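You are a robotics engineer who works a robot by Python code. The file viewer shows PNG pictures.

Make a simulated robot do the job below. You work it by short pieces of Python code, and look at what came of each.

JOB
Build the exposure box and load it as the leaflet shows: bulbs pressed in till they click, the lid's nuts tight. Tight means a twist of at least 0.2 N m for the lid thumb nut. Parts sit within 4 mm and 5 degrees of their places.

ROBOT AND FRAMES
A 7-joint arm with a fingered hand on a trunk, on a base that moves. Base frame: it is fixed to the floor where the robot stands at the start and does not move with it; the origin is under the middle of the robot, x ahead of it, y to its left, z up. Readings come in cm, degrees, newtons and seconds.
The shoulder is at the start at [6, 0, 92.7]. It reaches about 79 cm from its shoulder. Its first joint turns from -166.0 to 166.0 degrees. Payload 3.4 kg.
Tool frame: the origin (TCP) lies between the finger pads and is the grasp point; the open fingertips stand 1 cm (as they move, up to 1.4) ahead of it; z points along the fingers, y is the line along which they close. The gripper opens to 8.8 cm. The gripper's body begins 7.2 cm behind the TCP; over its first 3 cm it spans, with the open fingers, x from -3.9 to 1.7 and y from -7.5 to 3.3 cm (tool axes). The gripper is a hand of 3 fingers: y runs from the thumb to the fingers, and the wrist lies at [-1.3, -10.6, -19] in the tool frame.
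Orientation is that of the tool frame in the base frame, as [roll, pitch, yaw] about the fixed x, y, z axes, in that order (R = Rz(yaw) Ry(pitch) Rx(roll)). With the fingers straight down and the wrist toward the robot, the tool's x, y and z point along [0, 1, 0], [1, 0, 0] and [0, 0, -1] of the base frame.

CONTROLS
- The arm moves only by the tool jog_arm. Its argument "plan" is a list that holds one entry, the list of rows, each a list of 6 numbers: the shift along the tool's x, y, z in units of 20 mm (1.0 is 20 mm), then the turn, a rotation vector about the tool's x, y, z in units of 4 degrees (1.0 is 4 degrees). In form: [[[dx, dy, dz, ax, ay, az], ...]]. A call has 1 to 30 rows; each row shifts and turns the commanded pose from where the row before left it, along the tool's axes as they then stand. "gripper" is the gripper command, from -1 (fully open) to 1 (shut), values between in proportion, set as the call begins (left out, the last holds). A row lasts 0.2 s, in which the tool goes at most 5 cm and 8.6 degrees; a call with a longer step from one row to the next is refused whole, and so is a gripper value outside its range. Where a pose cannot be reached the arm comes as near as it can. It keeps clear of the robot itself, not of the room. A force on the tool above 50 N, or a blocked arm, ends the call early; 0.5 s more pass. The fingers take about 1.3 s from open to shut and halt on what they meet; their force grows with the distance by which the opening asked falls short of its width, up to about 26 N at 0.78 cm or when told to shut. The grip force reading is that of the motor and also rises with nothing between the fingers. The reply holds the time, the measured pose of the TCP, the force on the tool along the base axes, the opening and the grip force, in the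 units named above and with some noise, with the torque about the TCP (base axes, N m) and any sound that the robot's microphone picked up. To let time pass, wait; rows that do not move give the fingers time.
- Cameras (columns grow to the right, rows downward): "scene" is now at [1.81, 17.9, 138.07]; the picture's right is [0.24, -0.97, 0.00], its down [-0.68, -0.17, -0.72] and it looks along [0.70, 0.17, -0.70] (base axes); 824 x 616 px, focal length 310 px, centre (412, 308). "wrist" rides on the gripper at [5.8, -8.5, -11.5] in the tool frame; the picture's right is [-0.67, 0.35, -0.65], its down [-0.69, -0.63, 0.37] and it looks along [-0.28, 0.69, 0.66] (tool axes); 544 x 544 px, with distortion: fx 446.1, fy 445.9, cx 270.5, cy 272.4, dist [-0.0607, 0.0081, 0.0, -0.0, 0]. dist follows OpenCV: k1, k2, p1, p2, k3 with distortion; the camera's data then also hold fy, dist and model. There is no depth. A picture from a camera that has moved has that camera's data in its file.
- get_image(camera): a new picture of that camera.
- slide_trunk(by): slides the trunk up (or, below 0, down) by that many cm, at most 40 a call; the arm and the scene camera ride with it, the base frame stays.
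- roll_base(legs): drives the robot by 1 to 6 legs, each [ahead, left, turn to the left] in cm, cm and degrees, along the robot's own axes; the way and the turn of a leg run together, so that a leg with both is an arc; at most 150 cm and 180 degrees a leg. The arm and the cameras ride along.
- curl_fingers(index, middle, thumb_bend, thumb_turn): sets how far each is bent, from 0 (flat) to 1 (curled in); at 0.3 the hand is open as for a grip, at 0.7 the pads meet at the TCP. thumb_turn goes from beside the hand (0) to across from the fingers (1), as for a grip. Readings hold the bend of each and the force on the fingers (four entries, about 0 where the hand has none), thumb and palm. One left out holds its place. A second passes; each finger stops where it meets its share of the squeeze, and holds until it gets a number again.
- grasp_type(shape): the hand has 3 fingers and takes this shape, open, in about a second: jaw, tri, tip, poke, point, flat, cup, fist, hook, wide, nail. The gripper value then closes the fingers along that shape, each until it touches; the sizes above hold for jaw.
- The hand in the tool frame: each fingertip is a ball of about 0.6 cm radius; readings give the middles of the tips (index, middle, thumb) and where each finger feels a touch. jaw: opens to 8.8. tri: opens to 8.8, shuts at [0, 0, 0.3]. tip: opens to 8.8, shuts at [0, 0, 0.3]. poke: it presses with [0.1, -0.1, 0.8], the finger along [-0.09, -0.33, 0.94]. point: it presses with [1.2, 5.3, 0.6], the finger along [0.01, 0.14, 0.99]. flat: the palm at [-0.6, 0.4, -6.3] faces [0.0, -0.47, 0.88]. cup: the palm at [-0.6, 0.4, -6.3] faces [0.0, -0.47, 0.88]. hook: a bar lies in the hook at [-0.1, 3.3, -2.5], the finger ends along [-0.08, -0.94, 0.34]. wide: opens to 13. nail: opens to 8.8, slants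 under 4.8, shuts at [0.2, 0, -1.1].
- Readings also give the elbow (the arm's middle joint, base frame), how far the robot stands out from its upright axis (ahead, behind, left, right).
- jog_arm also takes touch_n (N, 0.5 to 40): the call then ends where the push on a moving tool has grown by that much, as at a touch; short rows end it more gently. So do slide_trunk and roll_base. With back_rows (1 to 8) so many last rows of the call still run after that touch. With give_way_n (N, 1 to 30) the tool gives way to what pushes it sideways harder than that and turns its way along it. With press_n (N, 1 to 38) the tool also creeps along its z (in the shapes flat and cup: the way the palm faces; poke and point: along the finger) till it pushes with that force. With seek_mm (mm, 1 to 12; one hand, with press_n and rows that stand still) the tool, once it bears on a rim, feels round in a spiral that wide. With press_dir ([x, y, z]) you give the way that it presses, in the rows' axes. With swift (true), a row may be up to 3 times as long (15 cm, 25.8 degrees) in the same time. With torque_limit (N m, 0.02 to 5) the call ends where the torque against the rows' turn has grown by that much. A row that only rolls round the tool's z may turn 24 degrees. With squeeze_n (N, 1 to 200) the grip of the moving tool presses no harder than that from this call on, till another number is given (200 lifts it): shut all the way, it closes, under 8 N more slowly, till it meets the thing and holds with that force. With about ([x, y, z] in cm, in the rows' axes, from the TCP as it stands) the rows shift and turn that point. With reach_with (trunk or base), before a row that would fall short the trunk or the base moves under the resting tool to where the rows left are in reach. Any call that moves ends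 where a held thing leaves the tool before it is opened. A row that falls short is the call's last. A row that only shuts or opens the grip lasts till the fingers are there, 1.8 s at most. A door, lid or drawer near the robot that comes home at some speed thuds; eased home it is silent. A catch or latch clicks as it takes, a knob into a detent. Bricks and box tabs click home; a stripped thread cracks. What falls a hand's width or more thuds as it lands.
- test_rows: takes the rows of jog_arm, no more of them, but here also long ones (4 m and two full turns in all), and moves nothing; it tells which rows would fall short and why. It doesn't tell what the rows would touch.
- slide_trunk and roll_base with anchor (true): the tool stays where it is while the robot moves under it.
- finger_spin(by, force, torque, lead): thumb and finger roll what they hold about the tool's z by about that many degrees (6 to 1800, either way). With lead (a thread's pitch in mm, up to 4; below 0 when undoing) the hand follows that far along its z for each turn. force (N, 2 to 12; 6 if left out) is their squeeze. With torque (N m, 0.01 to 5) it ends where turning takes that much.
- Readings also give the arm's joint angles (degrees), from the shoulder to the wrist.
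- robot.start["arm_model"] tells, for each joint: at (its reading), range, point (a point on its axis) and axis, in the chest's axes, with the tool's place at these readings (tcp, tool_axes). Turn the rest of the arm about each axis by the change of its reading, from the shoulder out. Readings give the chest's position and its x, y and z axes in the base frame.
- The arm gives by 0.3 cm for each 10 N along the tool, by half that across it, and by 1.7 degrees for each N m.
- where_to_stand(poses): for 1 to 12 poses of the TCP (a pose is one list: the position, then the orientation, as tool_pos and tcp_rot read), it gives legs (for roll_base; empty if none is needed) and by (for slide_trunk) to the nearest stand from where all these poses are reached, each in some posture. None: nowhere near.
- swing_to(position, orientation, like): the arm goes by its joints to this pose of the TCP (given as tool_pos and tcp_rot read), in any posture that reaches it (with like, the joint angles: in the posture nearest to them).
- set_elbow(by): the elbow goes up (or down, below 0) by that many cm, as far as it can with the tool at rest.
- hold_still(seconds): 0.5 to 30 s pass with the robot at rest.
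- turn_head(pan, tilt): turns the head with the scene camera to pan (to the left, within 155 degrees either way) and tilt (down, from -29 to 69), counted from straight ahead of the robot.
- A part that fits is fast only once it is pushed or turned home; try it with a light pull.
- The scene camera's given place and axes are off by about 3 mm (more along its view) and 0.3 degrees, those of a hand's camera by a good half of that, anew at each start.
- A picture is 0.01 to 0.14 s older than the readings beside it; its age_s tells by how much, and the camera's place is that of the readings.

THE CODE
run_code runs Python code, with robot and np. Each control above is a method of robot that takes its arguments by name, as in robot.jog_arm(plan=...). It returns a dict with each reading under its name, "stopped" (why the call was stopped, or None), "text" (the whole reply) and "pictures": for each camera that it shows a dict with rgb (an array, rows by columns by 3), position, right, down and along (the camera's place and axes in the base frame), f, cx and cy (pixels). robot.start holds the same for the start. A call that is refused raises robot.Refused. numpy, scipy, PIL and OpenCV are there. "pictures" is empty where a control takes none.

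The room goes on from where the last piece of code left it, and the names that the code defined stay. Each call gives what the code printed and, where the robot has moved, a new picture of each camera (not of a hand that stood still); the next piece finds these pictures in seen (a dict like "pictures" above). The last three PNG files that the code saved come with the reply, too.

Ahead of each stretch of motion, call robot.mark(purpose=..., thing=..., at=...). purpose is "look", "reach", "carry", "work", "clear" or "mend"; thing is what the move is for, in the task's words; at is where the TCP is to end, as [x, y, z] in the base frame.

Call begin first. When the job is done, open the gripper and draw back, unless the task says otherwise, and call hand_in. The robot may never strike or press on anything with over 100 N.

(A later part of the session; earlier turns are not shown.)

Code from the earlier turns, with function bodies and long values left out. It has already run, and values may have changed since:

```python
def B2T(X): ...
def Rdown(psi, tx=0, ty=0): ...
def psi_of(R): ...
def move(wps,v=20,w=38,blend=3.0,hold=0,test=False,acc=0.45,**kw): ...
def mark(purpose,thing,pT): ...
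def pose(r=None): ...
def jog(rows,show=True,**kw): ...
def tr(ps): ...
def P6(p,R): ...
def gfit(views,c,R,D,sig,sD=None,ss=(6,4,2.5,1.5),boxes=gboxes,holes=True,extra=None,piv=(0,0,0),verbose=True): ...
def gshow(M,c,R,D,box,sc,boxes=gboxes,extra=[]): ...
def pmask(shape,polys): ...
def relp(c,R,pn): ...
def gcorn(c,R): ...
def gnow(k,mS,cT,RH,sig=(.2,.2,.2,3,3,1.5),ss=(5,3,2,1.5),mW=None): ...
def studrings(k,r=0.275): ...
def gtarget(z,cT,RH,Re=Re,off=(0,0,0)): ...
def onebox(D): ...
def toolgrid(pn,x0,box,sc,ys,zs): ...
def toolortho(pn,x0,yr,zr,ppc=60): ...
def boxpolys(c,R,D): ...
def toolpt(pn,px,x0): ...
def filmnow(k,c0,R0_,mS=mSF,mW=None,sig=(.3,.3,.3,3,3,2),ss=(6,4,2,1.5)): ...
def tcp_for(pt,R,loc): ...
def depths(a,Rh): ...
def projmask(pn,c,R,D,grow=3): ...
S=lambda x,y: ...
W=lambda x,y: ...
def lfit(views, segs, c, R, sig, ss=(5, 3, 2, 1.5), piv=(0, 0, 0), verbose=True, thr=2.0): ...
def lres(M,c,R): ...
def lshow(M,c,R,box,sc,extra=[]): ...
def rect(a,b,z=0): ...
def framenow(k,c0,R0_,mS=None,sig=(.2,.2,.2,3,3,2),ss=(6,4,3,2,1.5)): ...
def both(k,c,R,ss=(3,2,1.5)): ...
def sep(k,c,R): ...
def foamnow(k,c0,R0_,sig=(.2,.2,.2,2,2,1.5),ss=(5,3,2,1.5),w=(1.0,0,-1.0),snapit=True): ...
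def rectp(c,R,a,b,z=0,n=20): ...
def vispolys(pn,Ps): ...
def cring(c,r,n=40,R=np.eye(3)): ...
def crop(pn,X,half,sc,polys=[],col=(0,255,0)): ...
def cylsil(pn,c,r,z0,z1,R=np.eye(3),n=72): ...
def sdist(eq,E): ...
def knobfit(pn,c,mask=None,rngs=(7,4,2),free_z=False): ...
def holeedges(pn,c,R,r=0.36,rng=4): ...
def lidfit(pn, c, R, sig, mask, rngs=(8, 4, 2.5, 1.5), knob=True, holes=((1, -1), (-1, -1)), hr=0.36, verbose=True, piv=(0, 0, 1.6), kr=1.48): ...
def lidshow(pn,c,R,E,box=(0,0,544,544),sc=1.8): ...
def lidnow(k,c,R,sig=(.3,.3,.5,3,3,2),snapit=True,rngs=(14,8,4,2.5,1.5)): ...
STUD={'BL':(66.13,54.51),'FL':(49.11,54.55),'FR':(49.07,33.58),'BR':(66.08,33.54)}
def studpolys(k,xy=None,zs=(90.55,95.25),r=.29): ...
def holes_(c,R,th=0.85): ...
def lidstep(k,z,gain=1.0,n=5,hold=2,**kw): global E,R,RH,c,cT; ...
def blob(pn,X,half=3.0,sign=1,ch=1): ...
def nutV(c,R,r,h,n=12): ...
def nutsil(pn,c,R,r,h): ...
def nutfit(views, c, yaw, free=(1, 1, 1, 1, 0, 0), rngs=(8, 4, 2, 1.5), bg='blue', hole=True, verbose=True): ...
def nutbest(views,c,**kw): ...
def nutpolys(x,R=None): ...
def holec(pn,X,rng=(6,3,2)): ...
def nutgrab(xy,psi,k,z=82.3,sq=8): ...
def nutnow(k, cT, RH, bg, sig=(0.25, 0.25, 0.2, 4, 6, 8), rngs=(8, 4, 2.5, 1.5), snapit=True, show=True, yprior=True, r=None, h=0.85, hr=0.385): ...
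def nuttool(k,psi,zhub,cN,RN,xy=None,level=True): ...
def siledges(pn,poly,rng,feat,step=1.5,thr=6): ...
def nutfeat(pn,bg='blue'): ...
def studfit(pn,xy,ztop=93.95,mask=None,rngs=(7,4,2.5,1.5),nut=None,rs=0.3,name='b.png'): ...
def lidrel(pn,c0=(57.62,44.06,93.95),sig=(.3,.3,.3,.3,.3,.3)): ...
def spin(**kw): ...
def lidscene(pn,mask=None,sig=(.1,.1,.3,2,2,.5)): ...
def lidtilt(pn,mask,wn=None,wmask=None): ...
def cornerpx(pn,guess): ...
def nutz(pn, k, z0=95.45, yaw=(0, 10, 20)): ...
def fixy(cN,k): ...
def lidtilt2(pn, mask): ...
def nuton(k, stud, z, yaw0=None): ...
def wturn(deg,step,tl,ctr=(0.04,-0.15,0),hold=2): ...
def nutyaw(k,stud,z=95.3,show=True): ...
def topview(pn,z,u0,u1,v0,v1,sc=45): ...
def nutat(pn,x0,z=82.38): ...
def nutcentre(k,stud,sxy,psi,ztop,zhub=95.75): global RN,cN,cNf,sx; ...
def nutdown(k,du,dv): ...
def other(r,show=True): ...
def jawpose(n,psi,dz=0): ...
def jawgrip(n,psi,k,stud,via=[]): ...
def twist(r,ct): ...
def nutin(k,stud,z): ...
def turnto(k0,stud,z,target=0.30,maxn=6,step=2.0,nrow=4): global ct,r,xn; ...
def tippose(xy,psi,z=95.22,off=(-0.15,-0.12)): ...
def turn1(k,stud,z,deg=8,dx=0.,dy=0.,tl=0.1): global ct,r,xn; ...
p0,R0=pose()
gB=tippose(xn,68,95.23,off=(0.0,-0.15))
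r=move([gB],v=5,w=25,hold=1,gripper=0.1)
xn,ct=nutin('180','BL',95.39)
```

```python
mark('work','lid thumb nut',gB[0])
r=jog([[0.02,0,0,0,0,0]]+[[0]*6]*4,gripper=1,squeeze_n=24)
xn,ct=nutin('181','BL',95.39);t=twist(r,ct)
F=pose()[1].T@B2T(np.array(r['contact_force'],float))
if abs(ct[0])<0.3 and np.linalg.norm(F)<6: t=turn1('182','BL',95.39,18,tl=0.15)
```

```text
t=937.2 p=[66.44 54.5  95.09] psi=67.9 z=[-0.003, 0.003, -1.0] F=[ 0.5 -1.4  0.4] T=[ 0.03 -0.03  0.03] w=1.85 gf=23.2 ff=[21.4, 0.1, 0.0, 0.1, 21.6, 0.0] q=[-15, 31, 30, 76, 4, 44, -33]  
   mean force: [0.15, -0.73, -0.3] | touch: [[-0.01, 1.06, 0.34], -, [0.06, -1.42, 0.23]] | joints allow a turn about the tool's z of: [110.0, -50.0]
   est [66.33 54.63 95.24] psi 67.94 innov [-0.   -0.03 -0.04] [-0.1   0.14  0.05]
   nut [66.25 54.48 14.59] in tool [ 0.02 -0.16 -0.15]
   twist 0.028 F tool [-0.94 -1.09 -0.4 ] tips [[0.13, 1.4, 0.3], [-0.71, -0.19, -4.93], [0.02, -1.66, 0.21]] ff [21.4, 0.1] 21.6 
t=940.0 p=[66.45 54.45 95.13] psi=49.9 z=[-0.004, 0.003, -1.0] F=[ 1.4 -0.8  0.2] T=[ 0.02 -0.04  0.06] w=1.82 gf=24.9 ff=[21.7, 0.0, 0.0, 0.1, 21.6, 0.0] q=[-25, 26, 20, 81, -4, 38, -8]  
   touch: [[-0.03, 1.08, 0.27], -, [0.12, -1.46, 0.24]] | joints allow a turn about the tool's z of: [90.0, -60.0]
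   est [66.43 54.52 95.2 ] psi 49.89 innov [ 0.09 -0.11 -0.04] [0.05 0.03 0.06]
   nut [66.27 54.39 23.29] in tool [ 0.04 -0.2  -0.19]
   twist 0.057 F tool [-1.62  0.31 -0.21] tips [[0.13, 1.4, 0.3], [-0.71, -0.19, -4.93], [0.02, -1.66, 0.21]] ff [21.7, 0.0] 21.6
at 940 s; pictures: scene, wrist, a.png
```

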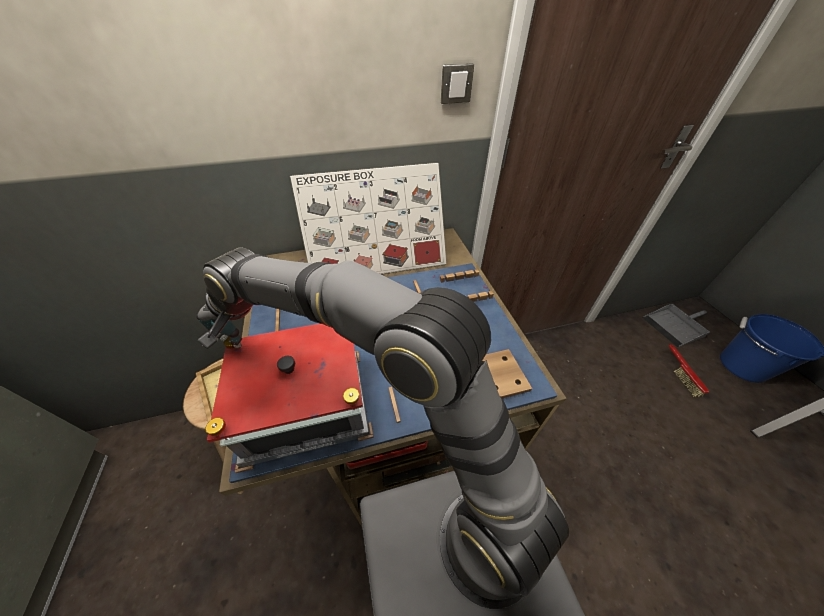

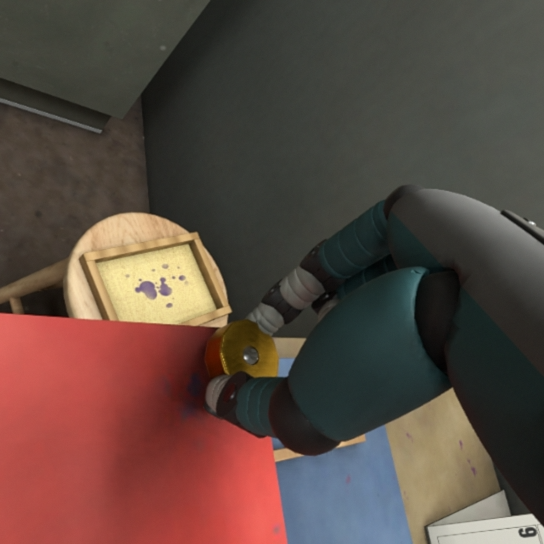

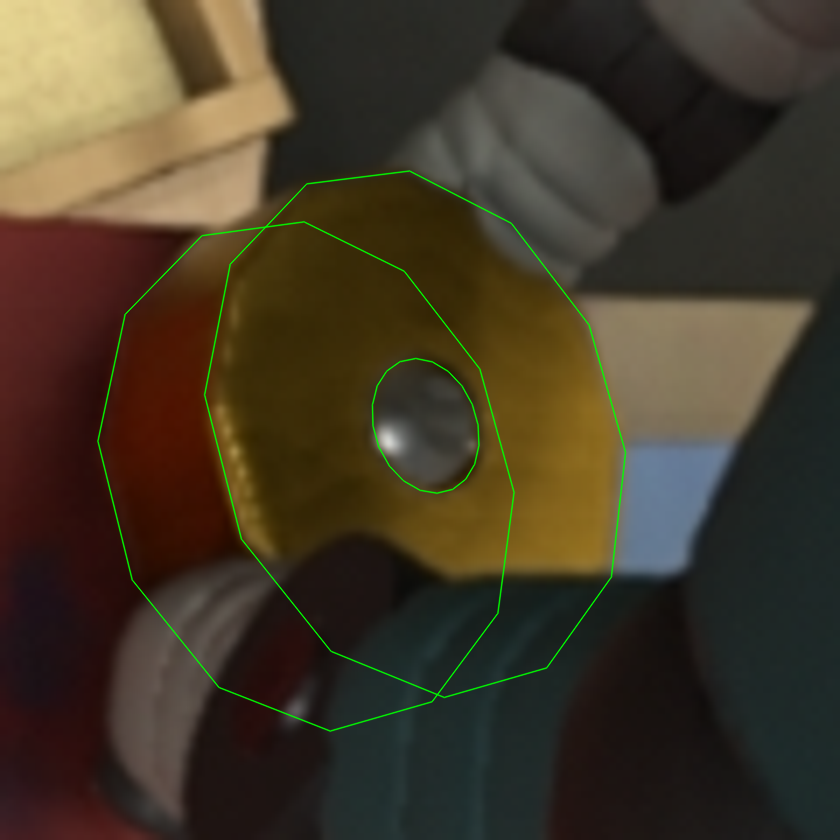

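```python
def turn1(k,stud,z,deg=8,dx=0.,dy=0.,tl=0.1,step=2.0):
    global r,xn,ct
    n=max(int(round(deg/step)),1)
    r=jog([[dx/2/n,dy/2/n,0,0,0,deg/n/4]]*n,torque_limit=tl,about=[float(ct[0]),float(ct[1]),0])
    xn,ct=nutin(k,stud,z);return twist(r,ct)
t=turn1('183','BL',95.39,32,dx=-0.03,tl=0.13,step=4)
```

```text
t=942.4 p=[66.47 54.51 95.22] psi=18.0 z=[0.001, 0.008, -1.0] F=[ 1.9  3.2 -2.8] T=[ 0.03 -0.05  0.15] w=1.79 gf=23.5 ff=[24.2, 0.1, 0.0, 0.0, 20.5, 0.1] q=[-46, 25, 1, 81, -25, 44, 43]  
   touch: [[-0.01, 1.18, 0.37], -, [0.11, -1.35, 0.18]] | joints allow a turn about the tool's z of: [60.0, -100.0]
   est [66.49 54.44 95.23] psi 17.92 innov [ 0.04 -0.06  0.03] [-0.24  0.25 -0.03]
   nut [66.3  54.46 27.25] in tool [ 0.08 -0.17 -0.16]
   twist 0.156 F tool [2.45 2.79 2.83] tips [[0.13, 1.4, 0.3], [-0.71, -0.19, -4.93], [0.02, -1.66, 0.21]] ff [24.2, 0.1] 20.5
at 942 s; pictures: scene, wrist, a.png
```

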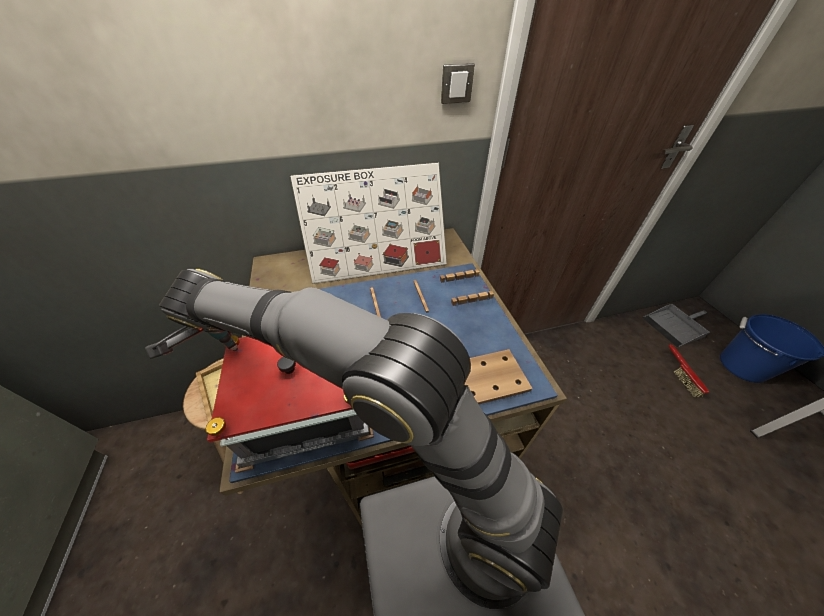

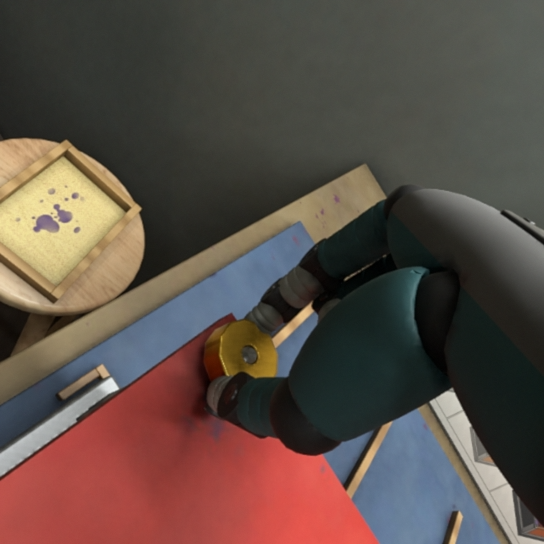

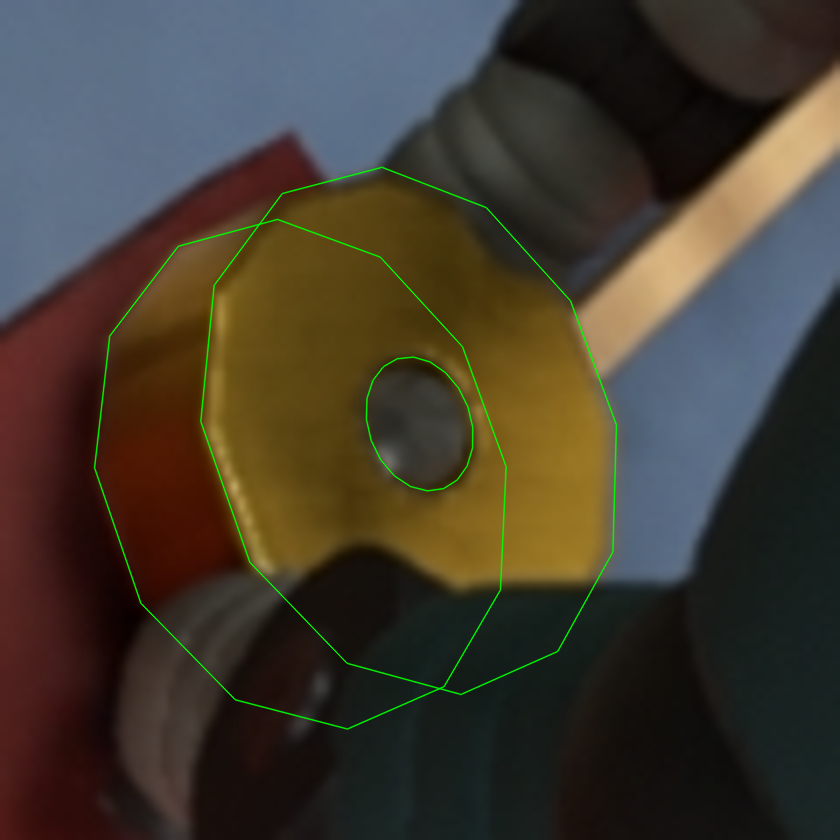

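```python
t=turn1('184','BL',95.39,20,dx=0.08,dy=0.1,tl=0.13,step=2.5)
```

```text
t=944.4 p=[66.47 54.45 95.2 ] psi=-1.8 z=[0.004, 0.005, -1.0] F=[ 2.8  0.6 -0.3] T=[ 0.01 -0.01  0.19] w=1.81 gf=23.7 ff=[25.0, 0.0, 0.0, 0.0, 22.0, 0.0] q=[-55, 30, -6, 74, -31, 56, 65]  
   touch: [[0.06, 1.18, 0.3], -, [0.1, -1.35, 0.23]] | joints allow a turn about the tool's z of: [40.0, -120.0]
   est [66.46 54.41 95.28] psi -1.81 innov [-0.11 -0.12  0.05] [-0.17 -0.18 -0.27]
   nut [66.33 54.47 10.52] in tool [ 0.05 -0.13 -0.11]
   twist 0.192 F tool [0.67 2.83 0.31] tips [[0.13, 1.4, 0.3], [-0.71, -0.19, -4.93], [0.02, -1.66, 0.21]] ff [25.0, 0.0] 22.0
at 944 s; pictures: scene, wrist, a.png
```

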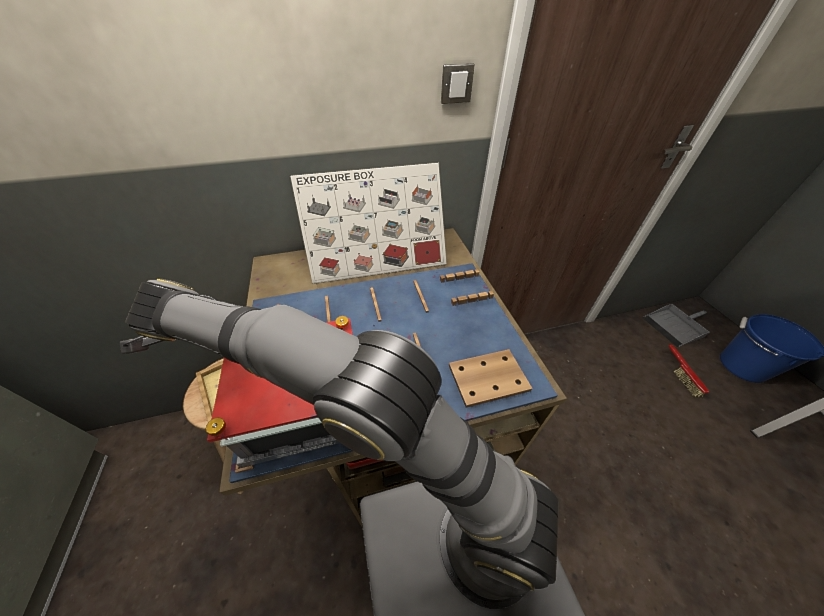

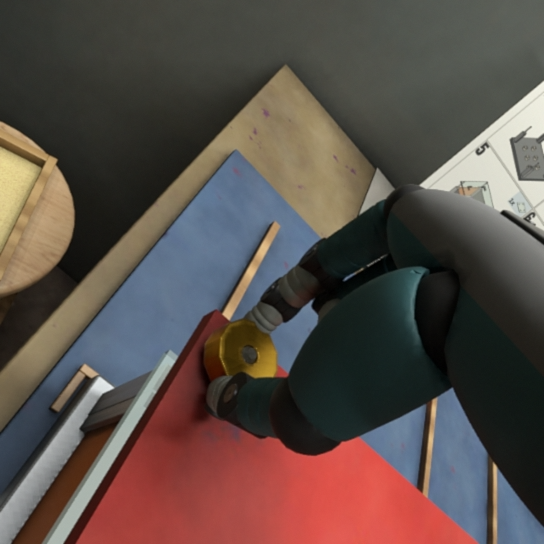

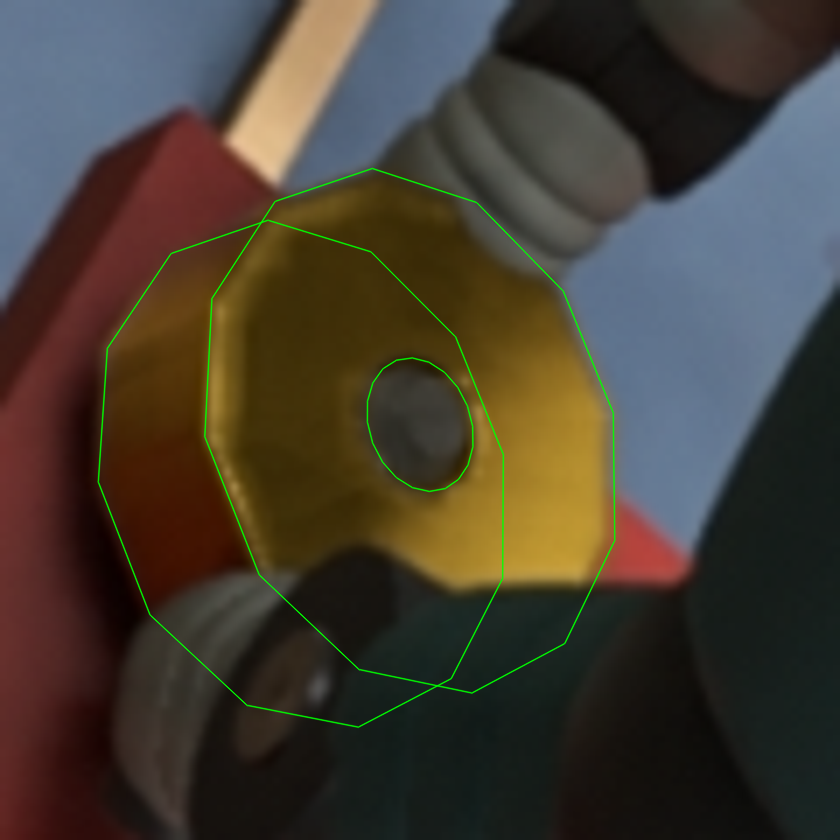

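```python
print(robot.test_rows(plan=[[[0,0,0,0,0,0.625]]*18])['text'])
t=turn1('185','BL',95.39,20,dx=0.03,dy=0.1,tl=0.12,step=2.5)
```

```text
every row is in reach
fingertips at the last pose, as now bent (base frame): [[51.2, 69.2, 95.0], [49.5, 69.4, 100.2], [48.6, 70.8, 95.1]]
t=946.5 p=[66.51 54.75 95.2 ] psi=-21.6 z=[0.002, 0.01, -1.0] F=[ 3.2  7.8 -0.6] T=[ 0.03 -0.03  0.19] w=1.72 gf=24.0 ff=[21.7, 0.0, 0.0, 0.1, 19.6, 0.0] q=[-58, 38, -10, 60, -31, 72, 80]  
   touch: [[0.01, 1.1, 0.31], -, [0.55, -1.22, 0.23]] | joints allow a turn about the tool's z of: [20.0, -140.0]
   est [66.52 54.69 95.27] psi -21.56 innov [-0.04  0.26 -0.01] [ 0.16  0.24 -0.25]
   nut [66.17 54.57 29.42] in tool [-0.23 -0.28 -0.12]
   twist 0.214 F tool [8.45 0.05 0.68] tips [[0.19, 1.26, 0.32], [-0.71, -0.19, -4.93], [0.59, -1.51, 0.2]] ff [21.7, 0.0] 19.6
at 947 s; pictures: scene, wrist, a.png
```

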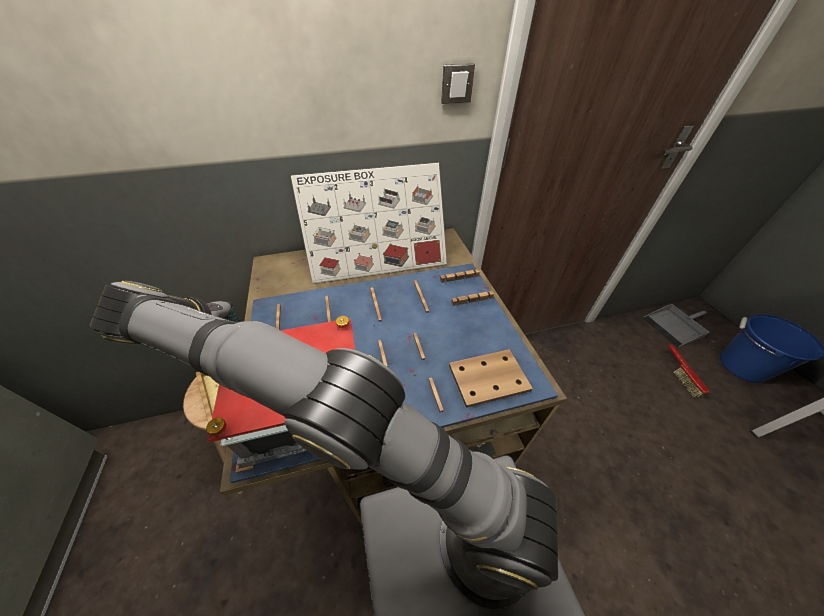

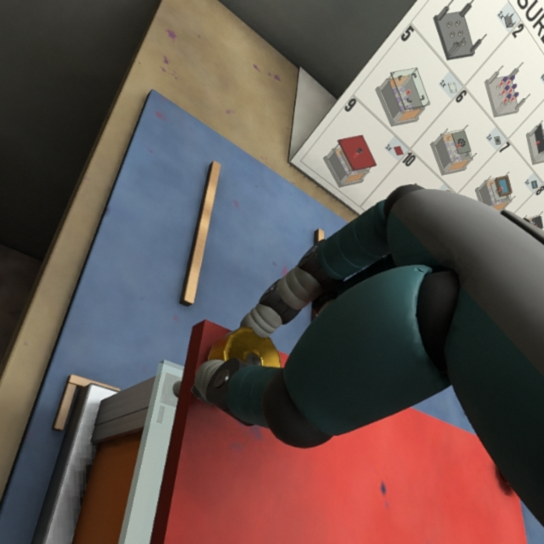

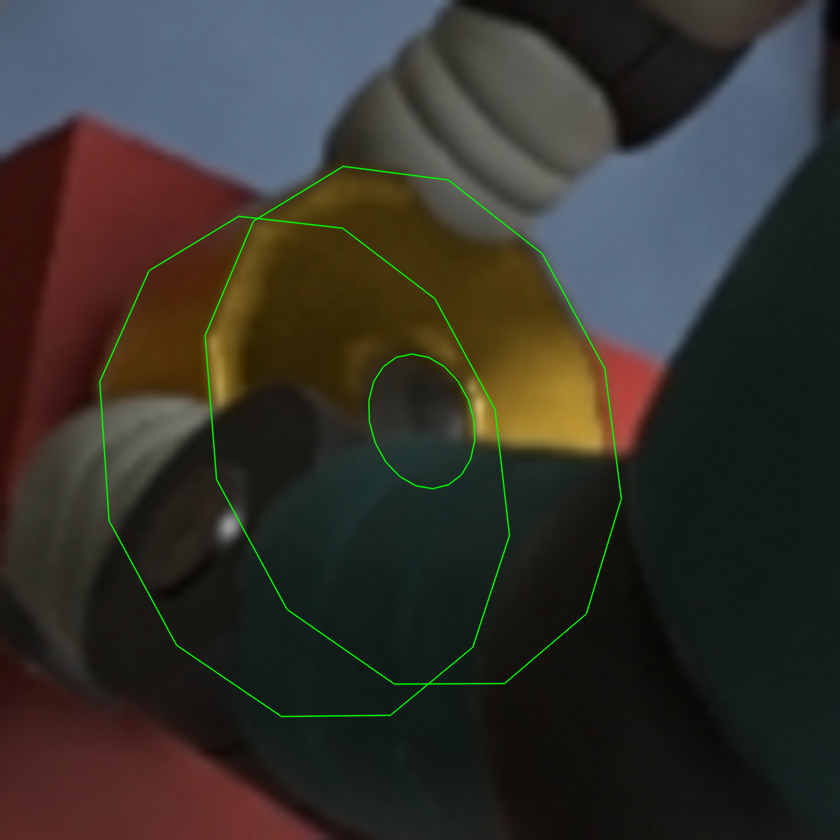

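```python
mark('work','lid thumb nut',tippose((66.28,54.5),72)[0])
r=jog([[0]*6]*2,gripper=-0.05)
print(r['fingertips'])
if r['grip_width']>3.2:
    other(r,False);xn,ct=nutin('186','BL',95.39)
    a=(xn[2]+15)%30;psn=a+60 if a<18 else a+30;print('psi',psn)
    p0,R0=pose();ps0=psi_of(R0)
    wps=[tippose(xn,ps0+(psn-ps0)*k/4,95.25,off=(-0.05,-0.15)) for k in (1,2,3,4)]
    r=move(wps,v=5,w=36,blend=0.3,hold=1)
    xn,ct=nutin('187','BL',95.39);print(r['fingertips'],r['contact_force'])
```

```text
t=949.8 p=[66.55 54.79 95.24] psi=-22.3 z=[0.005, 0.007, -1.0] F=[-0.8 -0.5 -0.1] T=[-0.03 -0.02 -0.01] w=4.54 gf=0.0 ff=[0.0, 0.1, 0.0, 0.0, 0.1, 0.0] q=[-58, 40, -10, 59, -31, 73, 81]  
   mean force: [0.11, 0.96, -0.47] | joints allow a turn about the tool's z of: [20.0, -140.0]
   est [66.58 54.79 95.21] psi -22.32 innov [ 0.06  0.1  -0.06] [-0.16 -0.1   0.76]
[[0.01, 2.91, 0.35], [-0.65, -0.28, -4.01], [0.11, -2.89, 0.18]]
   nut [66.32 54.57  1.59] in tool [-0.3  -0.15 -0.19]
psi 76.58657388448522
t=953.5 p=[66.31 54.34 95.26] psi=76.5 z=[-0.003, -0.005, -1.0] F=[ 0.9 -0.5  1. ] T=[ 0.01  0.03 -0.03] w=4.54 gf=0.1 ff=[0.1, 0.0, 0.0, 0.0, 0.0, 0.0] q=[-13, 34, 33, 71, 6, 50, -43]  
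   joints allow a turn about the tool's z of: [120.0, -40.0]
   est [66.24 54.36 95.32] psi 76.51 innov [-0.07 -0.37  0.07] [0.35 0.15 0.08]
   nut [66.19 54.44  2.67] in tool [ 0.07  0.06 -0.07]
[[0.01, 2.91, 0.35], [-0.65, -0.28, -4.01], [0.11, -2.89, 0.18]] [1.0, -0.2, 1.0]
at 953 s; pictures: scene, wrist, a.png
```

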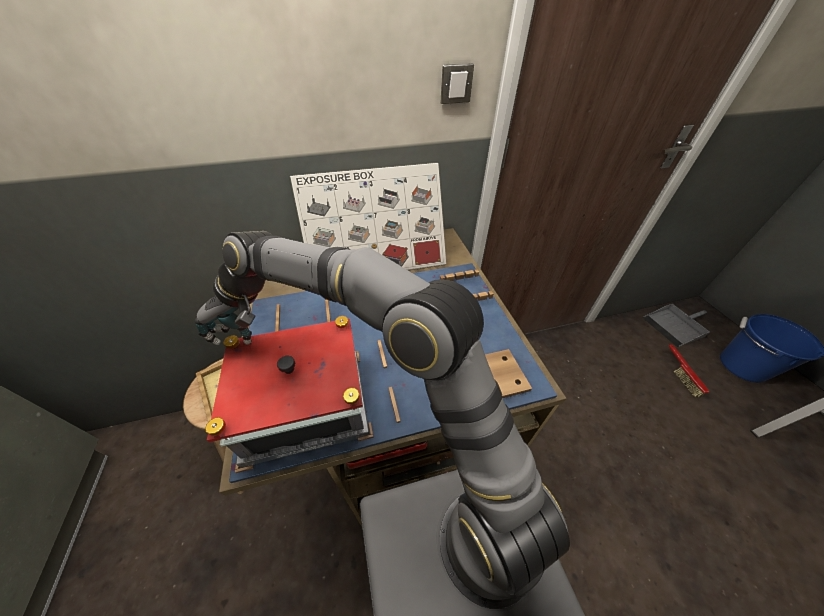

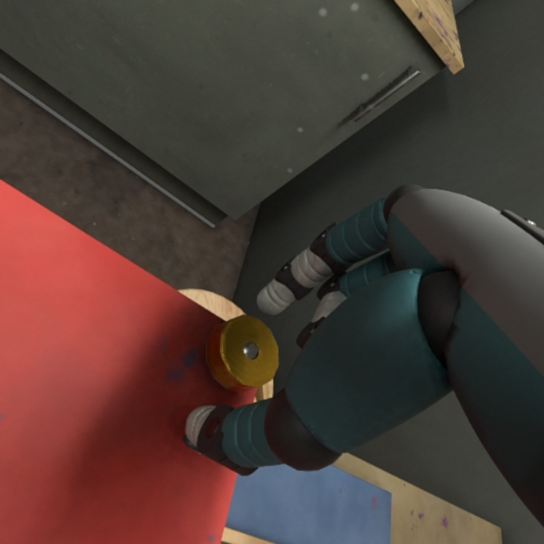

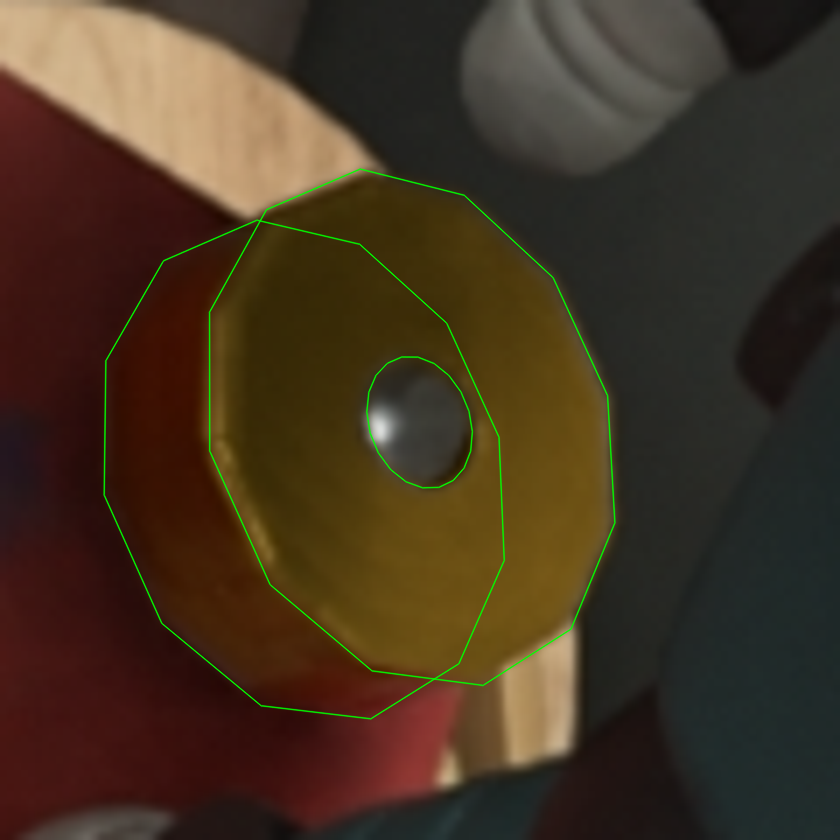

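```python
def pinch(k,stud,z,want=(-0.04,-0.15,-0.17),gain=0.9):
    global r,xn,ct
    d=(ct-np.array(want))*gain
    r=jog([[d[0]/2,d[1]/2,d[2]/2,0,0,0],[0]*6],gripper=0.27)
    xn,ct=nutin(k+'a',stud,z);d=ct-np.array(want)
    if np.linalg.norm(d[:2])>0.3: print('off',d);return False
    r=jog([[d[0]/2*.7,d[1]/2*.7,0,0,0,0]]+[[0]*6]*3,gripper=1,squeeze_n=24)
    xn,ct=nutin(k+'b',stud,z);twist(r,ct)
    F=pose()[1].T@B2T(np.array(r['contact_force'],float))
    return abs(ct[0])<0.3 and np.linalg.norm(F)<6
ok=pinch('188','BL',95.39);print(ok)
if ok: t=turn1('189','BL',95.39,14,tl=0.22,step=2)
```

```text
t=954.4 p=[66.16 54.56 95.21] psi=76.5 z=[-0.003, -0.005, -1.0] F=[ 0.1  0.8 -0.5] T=[ 0.04 -0.    0.03] w=3.00 gf=0.0 ff=[0.1, 0.0, 0.0, 0.0, 0.0, 0.0] q=[-13, 34, 33, 71, 6, 50, -43]  
   joints allow a turn about the tool's z of: [120.0, -40.0]
   est [66.19 54.56 95.23] psi 76.50 innov [-0.01 -0.02 -0.01] [ 0.03 -0.03  0.01]
   nut [66.26 54.46 29.47] in tool [-0.1  -0.08 -0.16]
t=956.2 p=[66.13 54.64 95.17] psi=76.5 z=[-0.005, -0.006, -1.0] F=[-4.4 -1.5 -0.5] T=[-0.02 -0.   -0.03] w=1.89 gf=24.1 ff=[18.6, 0.0, 0.0, 0.0, 21.6, 0.0] q=[-13, 35, 33, 71, 6, 50, -42]  
   mean force: [-3.42, -1.96, 0.03] | touch: [[0.01, 1.2, 0.33], -, [-0.04, -1.12, 0.19]] | joints allow a turn about the tool's z of: [120.0, -40.0]
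   est [66.2  54.61 95.22] psi 76.50 innov [-0.1   0.06 -0.02] [ 0.08  0.08 -0.  ]
   nut [66.4  54.5  29.21] in tool [-0.22 -0.06 -0.17]
   twist -0.022 F tool [ 3.97 -2.49  0.53] tips [[0.16, 1.43, 0.3], [-0.73, -0.24, -4.75], [0.19, -1.49, 0.23]] ff [18.6, 0.0] 21.6 
True
t=958.1 p=[65.96 54.7  95.22] psi=63.0 z=[-0.006, -0.005, -1.0] F=[-6.2  0.5  0.1] T=[0.01 0.02 0.1 ] w=1.93 gf=23.8 ff=[20.9, 0.0, 0.0, 0.0, 21.2, 0.1] q=[-18, 29, 27, 78, 3, 42, -26]  
   touch: [[0.12, 1.18, 0.28], -, [-0.17, -1.13, 0.21]] | joints allow a turn about the tool's z of: [100.0, -50.0]
   est [65.9  54.72 95.15] psi 62.94 innov [-0.3   0.1  -0.07] [-0.07  0.13 -0.43]
   nut [66.21 54.52 28.47] in tool [-0.37 -0.04 -0.24]
   twist 0.111 F tool [ 5.74 -2.34 -0.07] tips [[0.19, 1.46, 0.32], [-0.71, -0.25, -4.92], [-0.06, -1.46, 0.22]] ff [20.9, 0.0] 21.2
at 958 s; pictures: scene, wrist, a.png
```

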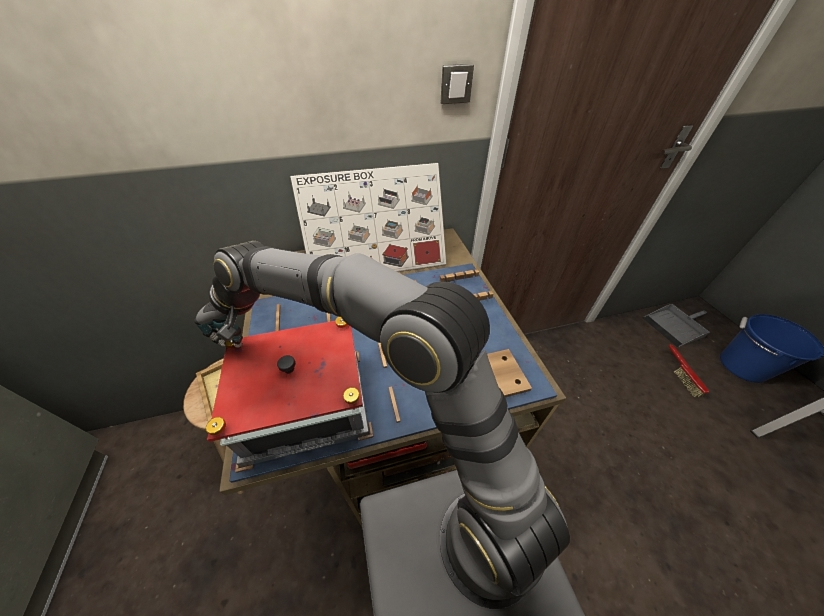

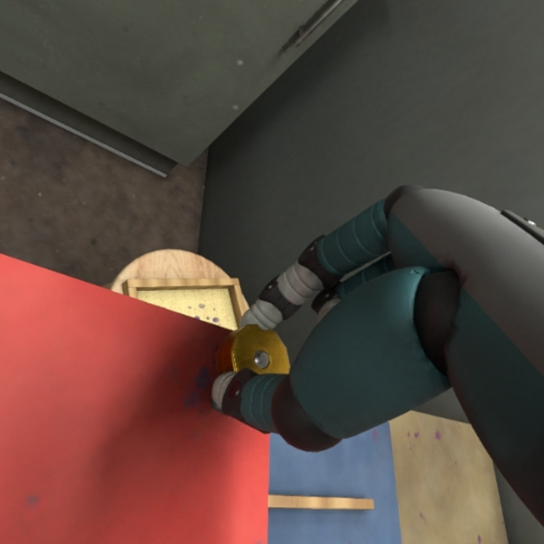

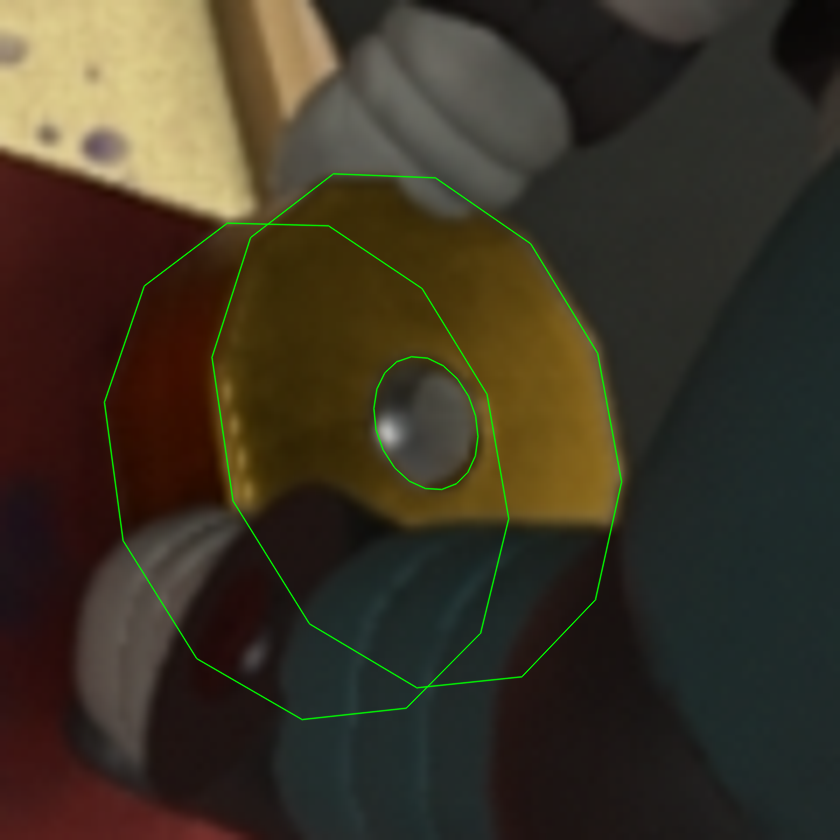

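```python
t=turn1('190','BL',95.39,8,dx=-0.14,dy=-0.02,tl=0.2,step=2)
```

```text
t=959.4 p=[65.98 54.75 95.1 ] psi=55.1 z=[-0.009, -0.0, -1.0] F=[-8.8  2.1 -0.3] T=[ 0.04 -0.02  0.18] w=1.90 gf=23.7 ff=[23.7, 0.0, 0.1, 0.0, 22.0, 0.0] q=[-22, 27, 22, 80, 0, 40, -15]  
   touch: [[0.1, 1.11, 0.25], -, [-0.05, -1.17, 0.13]] | joints allow a turn about the tool's z of: [100.0, -60.0]
   est [65.92 54.79 95.16] psi 55.07 innov [-0.09  0.16  0.01] [-0.07  0.2  -0.14]
   nut [66.25 54.53 29.25] in tool [-0.42 -0.03 -0.23]
   twist 0.196 F tool [ 8.36 -3.33  0.37] tips [[0.3, 1.31, 0.19], [-0.71, -0.25, -4.92], [-0.06, -1.46, 0.22]] ff [23.7, 0.0] 22.0
at 959 s; pictures: scene, wrist, a.png
```

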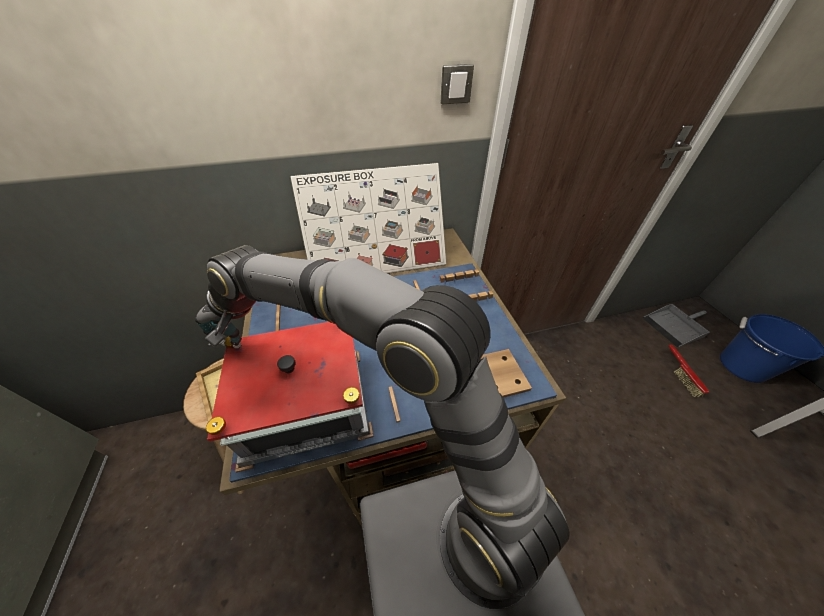

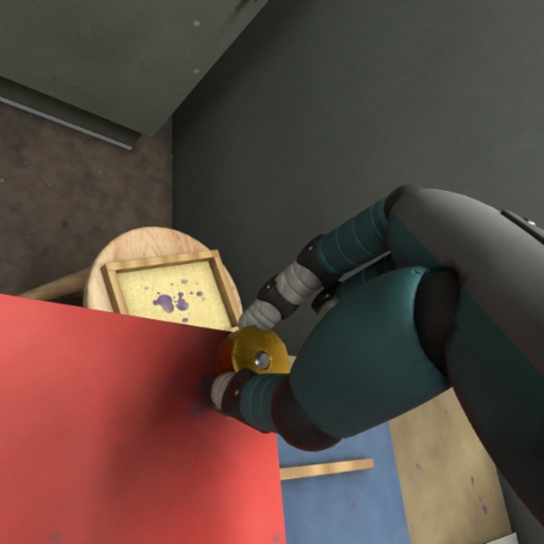

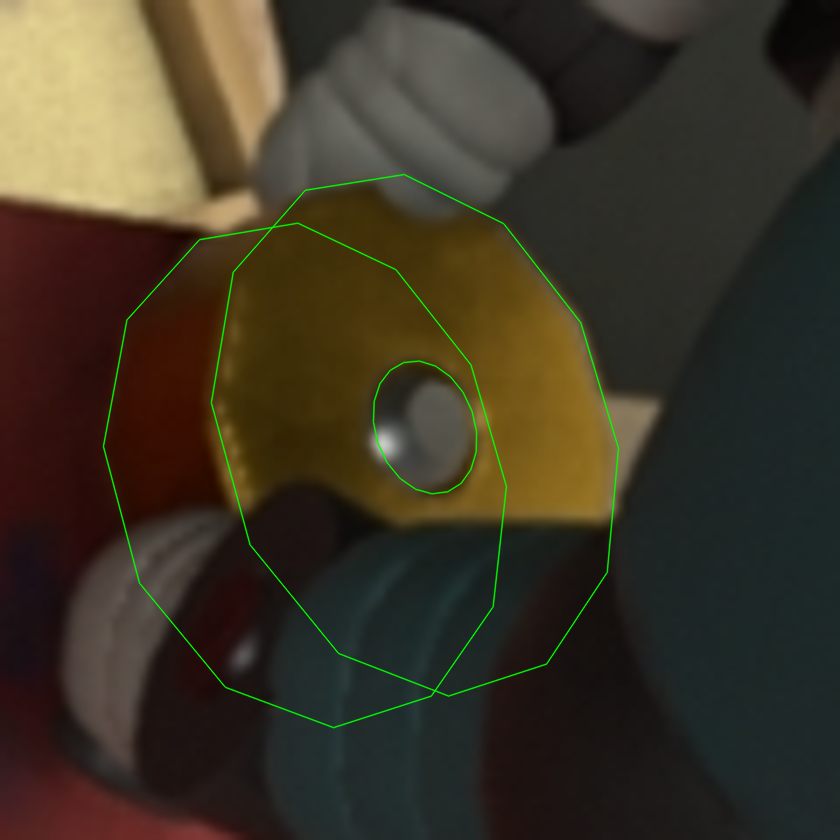

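```python
r=jog([[0,0,0,0,0,0]]*3,gripper=1,squeeze_n=4)
xn,ct=nutin('191','BL',95.39);twist(r,ct)
```

```text
t=960.6 p=[66.36 54.56 95.25] psi=54.6 z=[-0.008, -0.003, -1.0] F=[-3.2 -0.4 -0.1] T=[ 0.01 -0.    0.04] w=2.23 gf=4.8 ff=[2.9, 0.0, 0.1, 0.0, 4.1, 0.0] q=[-22, 27, 22, 80, -1, 40, -15]  
   mean force: [-4.96, 0.14, 0.13] | touch: [[0.03, 1.19, 0.22], -, [0.32, -1.22, 0.22]] | joints allow a turn about the tool's z of: [100.0, -60.0]
   est [66.31 54.58 95.25] psi 54.59 innov [ 0.39 -0.21  0.09] [ 0.06 -0.13  0.48]
   nut [66.24 54.54 28.78] in tool [ 0.03 -0.07 -0.14]
   twist 0.041 F tool [ 2.4  -2.17  0.12] tips [[0.02, 1.6, 0.31], [-0.71, -0.25, -4.92], [0.27, -1.77, 0.19]] ff [2.9, 0.0] 4.1
at 961 s; pictures: scene, wrist, a.png
```

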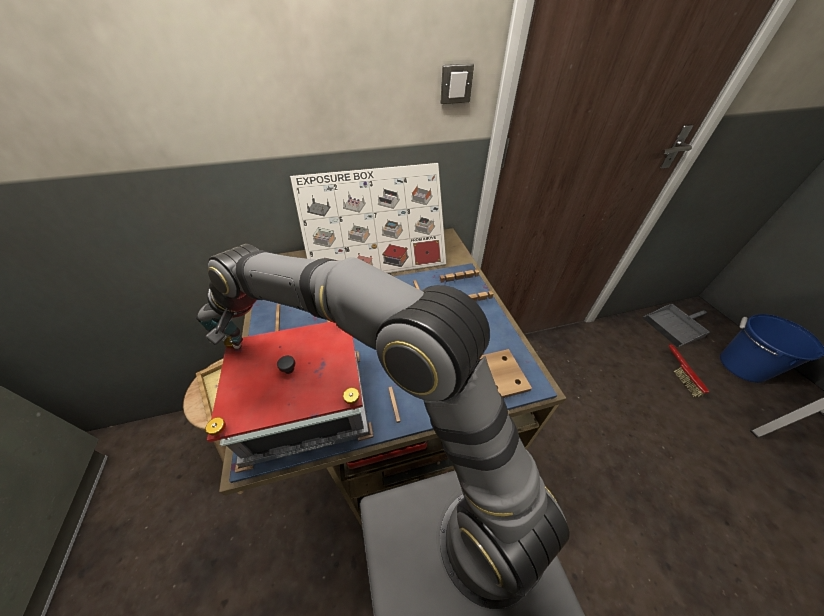

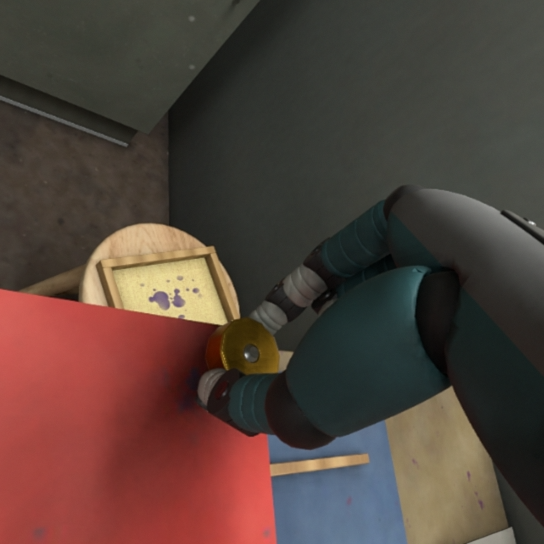

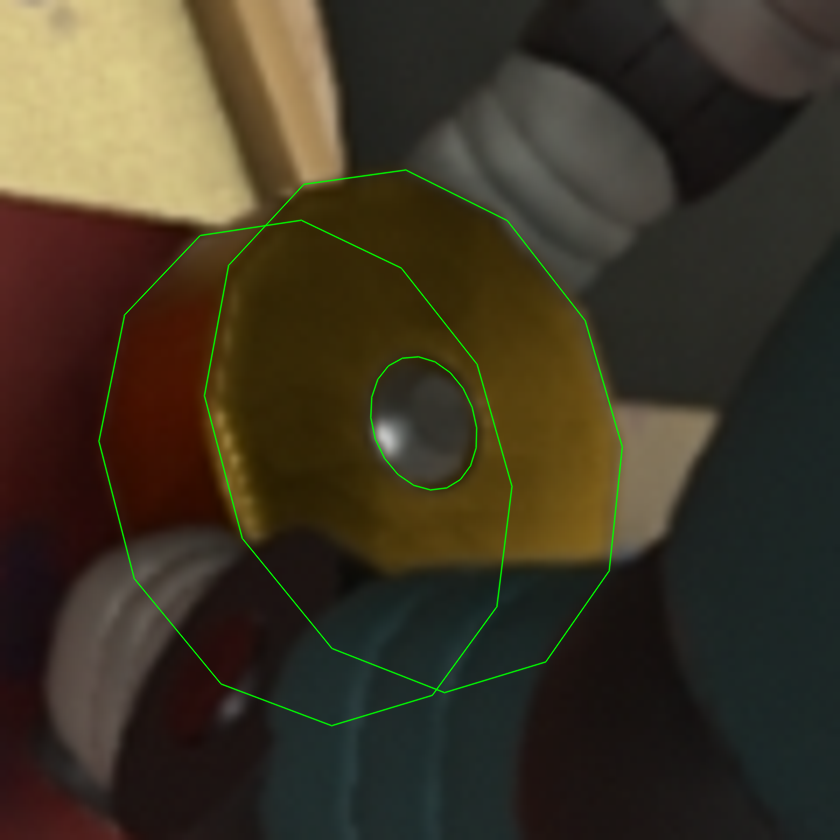

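```python
def tighten(k0,stud,z,target=0.29,maxn=6,deg=8,psimin=-20):
    global r,xn,ct
    ts=[]
    for i in range(maxn):
        F=pose()[1].T@B2T(np.array(r['contact_force'],float));tp=r['fingertips']
        dl=(tp[0][0]+tp[2][0])/2-ct[0];c=ct[0]+0.06*F[0];dx=float(np.clip(-(0.08+0.8*dl-c),-0.14,0.14))*0.8
        dy=float(np.clip(0.02*F[1],-0.06,0.06))
        print('  delta %.2f c %.2f dx %.2f dy %.2f'%(dl,c,dx,dy))
        if abs(dl)>0.42 or np.linalg.norm(F)>9 or r['grip_width']<1.1 or psi_of(pose()[1])-deg<psimin: print('halt');break
        t=turn1(k0+'_%d'%i,stud,z,deg,dx=dx,dy=dy,tl=0.2 if not ts or ts[-1]<0.2 else 0.12);ts.append(t)
        if r['stopped'] and 'torque' not in r['stopped']: print('stopped');break
        if t>=target+0.04 or (len(ts)>1 and (ts[-1]+ts[-2])/2>=target): print('TIGHT');break
    return ts
r=jog([[0,0,0,0,0,0]]*3,gripper=1,squeeze_n=24)
xn,ct=nutin('192','BL',95.39);twist(r,ct)
print(tighten('193','BL',95.39,maxn=4))
```

```text
t=961.4 p=[66.37 54.52 95.26] psi=54.5 z=[-0.004, -0.003, -1.0] F=[-3.3 -0.7  0.4] T=[-0.   -0.01  0.  ] w=1.96 gf=24.2 ff=[20.2, 0.0, 0.0, 0.0, 22.1, 0.0] q=[-22, 27, 22, 80, -1, 40, -15]  
   mean force: [-2.12, -0.72, 0.06] | touch: [[0.06, 1.2, 0.37], -, [0.23, -1.16, 0.25]] | joints allow a turn about the tool's z of: [100.0, -60.0]
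   est [66.31 54.56 95.25] psi 54.55 innov [ 0.01 -0.03  0.01] [-0.06 -0.11  0.08]
   nut [66.25 54.55 28.4 ] in tool [ 0.04 -0.05 -0.14]
   twist 0.000 F tool [ 2.29 -2.45 -0.38] tips [[0.04, 1.41, 0.24], [-0.71, -0.25, -4.92], [0.34, -1.5, 0.2]] ff [20.2, 0.0] 22.1 
  delta 0.15 c 0.18 dx -0.01 dy -0.05
t=962.6 p=[66.14 54.55 95.25] psi=46.8 z=[-0.007, -0.005, -1.0] F=[-3.1  0.2 -0.2] T=[-0.   -0.04 -0.01] w=1.93 gf=24.1 ff=[21.7, 0.0, 0.0, 0.1, 22.8, 0.1] q=[-28, 25, 17, 81, -5, 38, -3]  
   touch: [[0.06, 1.22, 0.27], -, [0.09, -1.18, 0.16]] | joints allow a turn about the tool's z of: [90.0, -70.0]
   est [66.23 54.54 95.19] psi 46.85 innov [-0.06  0.02 -0.06] [ 0.09  0.03 -0.29]
   nut [66.16 54.48 28.85] in tool [ 0.01 -0.09 -0.2 ]
   twist -0.008 F tool [ 2.45 -1.99  0.22] tips [[0.04, 1.41, 0.24], [-0.71, -0.25, -4.92], [0.02, -1.53, 0.19]] ff [21.7, 0.0] 22.8 
  delta 0.02 c 0.16 dx 0.05 dy -0.04
t=963.8 p=[66.18 54.65 95.17] psi=38.7 z=[-0.007, -0.003, -1.0] F=[-5.1  0.8 -0.4] T=[ 0.02 -0.05  0.13] w=1.86 gf=23.5 ff=[21.8, 0.1, 0.0, 0.0, 23.7, 0.0] q=[-34, 24, 12, 82, -11, 38, 10]  
   touch: [[0.08, 1.19, 0.31], -, [-0.23, -1.23, 0.28]] | joints allow a turn about the tool's z of: [80.0, -80.0]
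   est [66.23 54.59 95.18] psi 38.72 innov [ 0.07  0.03 -0.01] [-0.02  0.02  0.13]
   nut [66.21 54.49 29.68] in tool [-0.06 -0.08 -0.21]
   twist 0.135 F tool [ 3.82 -3.41  0.43] tips [[0.25, 1.44, 0.29], [-0.71, -0.25, -4.92], [-0.21, -1.52, 0.18]] ff [21.8, 0.1] 23.7 
  delta 0.08 c 0.16 dx 0.01 dy -0.06
t=965.2 p=[66.17 54.66 95.17] psi=30.9 z=[-0.005, 0.001, -1.0] F=[-2.2  4.   0.5] T=[ 0.01 -0.01  0.22] w=1.81 gf=23.8 ff=[25.7, 0.1, 0.0, 0.0, 25.1, 0.0] q=[-39, 24, 7, 82, -16, 39, 23]  
   touch: [[0.05, 1.2, 0.3], -, [-0.27, -1.19, 0.13]] | joints allow a turn about the tool's z of: [70.0, -80.0]
   est [66.17 54.63 95.2 ] psi 30.95 innov [-0.    0.07  0.03] [-0.24  0.16 -0.24]
   nut [66.19 54.53  0.44] in tool [-0.1  -0.04 -0.19]
   twist 0.222 F tool [ 4.6   0.15 -0.48] tips [[0.25, 1.44, 0.29], [-0.71, -0.25, -4.92], [-0.29, -1.57, 0.11]] ff [25.7, 0.1] 25.1 
  delta 0.08 c 0.18 dx 0.03 dy 0.00
t=966.6 p=[66.3  54.58 95.23] psi=23.1 z=[-0.003, -0.001, -1.0] F=[-1.   2.2 -0.1] T=[-0.01  0.07  0.28] w=1.76 gf=23.9 ff=[25.1, 0.1, 0.0, 0.0, 24.6, 0.0] q=[-44, 24, 2, 81, -22, 42, 35]  
   touch: [[-0.06, 1.2, 0.31], -, [-0.04, -1.27, 0.24]] | joints allow a turn about the tool's z of: [60.0, -90.0]
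   est [66.31 54.54 95.26] psi 23.19 innov [ 0.15 -0.12  0.06] [-0.03 -0.17 -0.24]
   nut [66.32 54.47 14.97] in tool [-0.07 -0.02 -0.13]
   twist 0.280 F tool [2.42 0.   0.1 ] tips [[0.09, 1.5, 0.29], [-0.71, -0.25, -4.92], [-0.01, -1.54, 0.21]] ff [25.1, 0.1] 24.6 
[np.float64(-0.00792543387038381), np.float64(0.1352846829753986), np.float64(0.22168046607158093), np.float64(0.28039519089644827)]
at 967 s; pictures: scene, wrist, a.png
```

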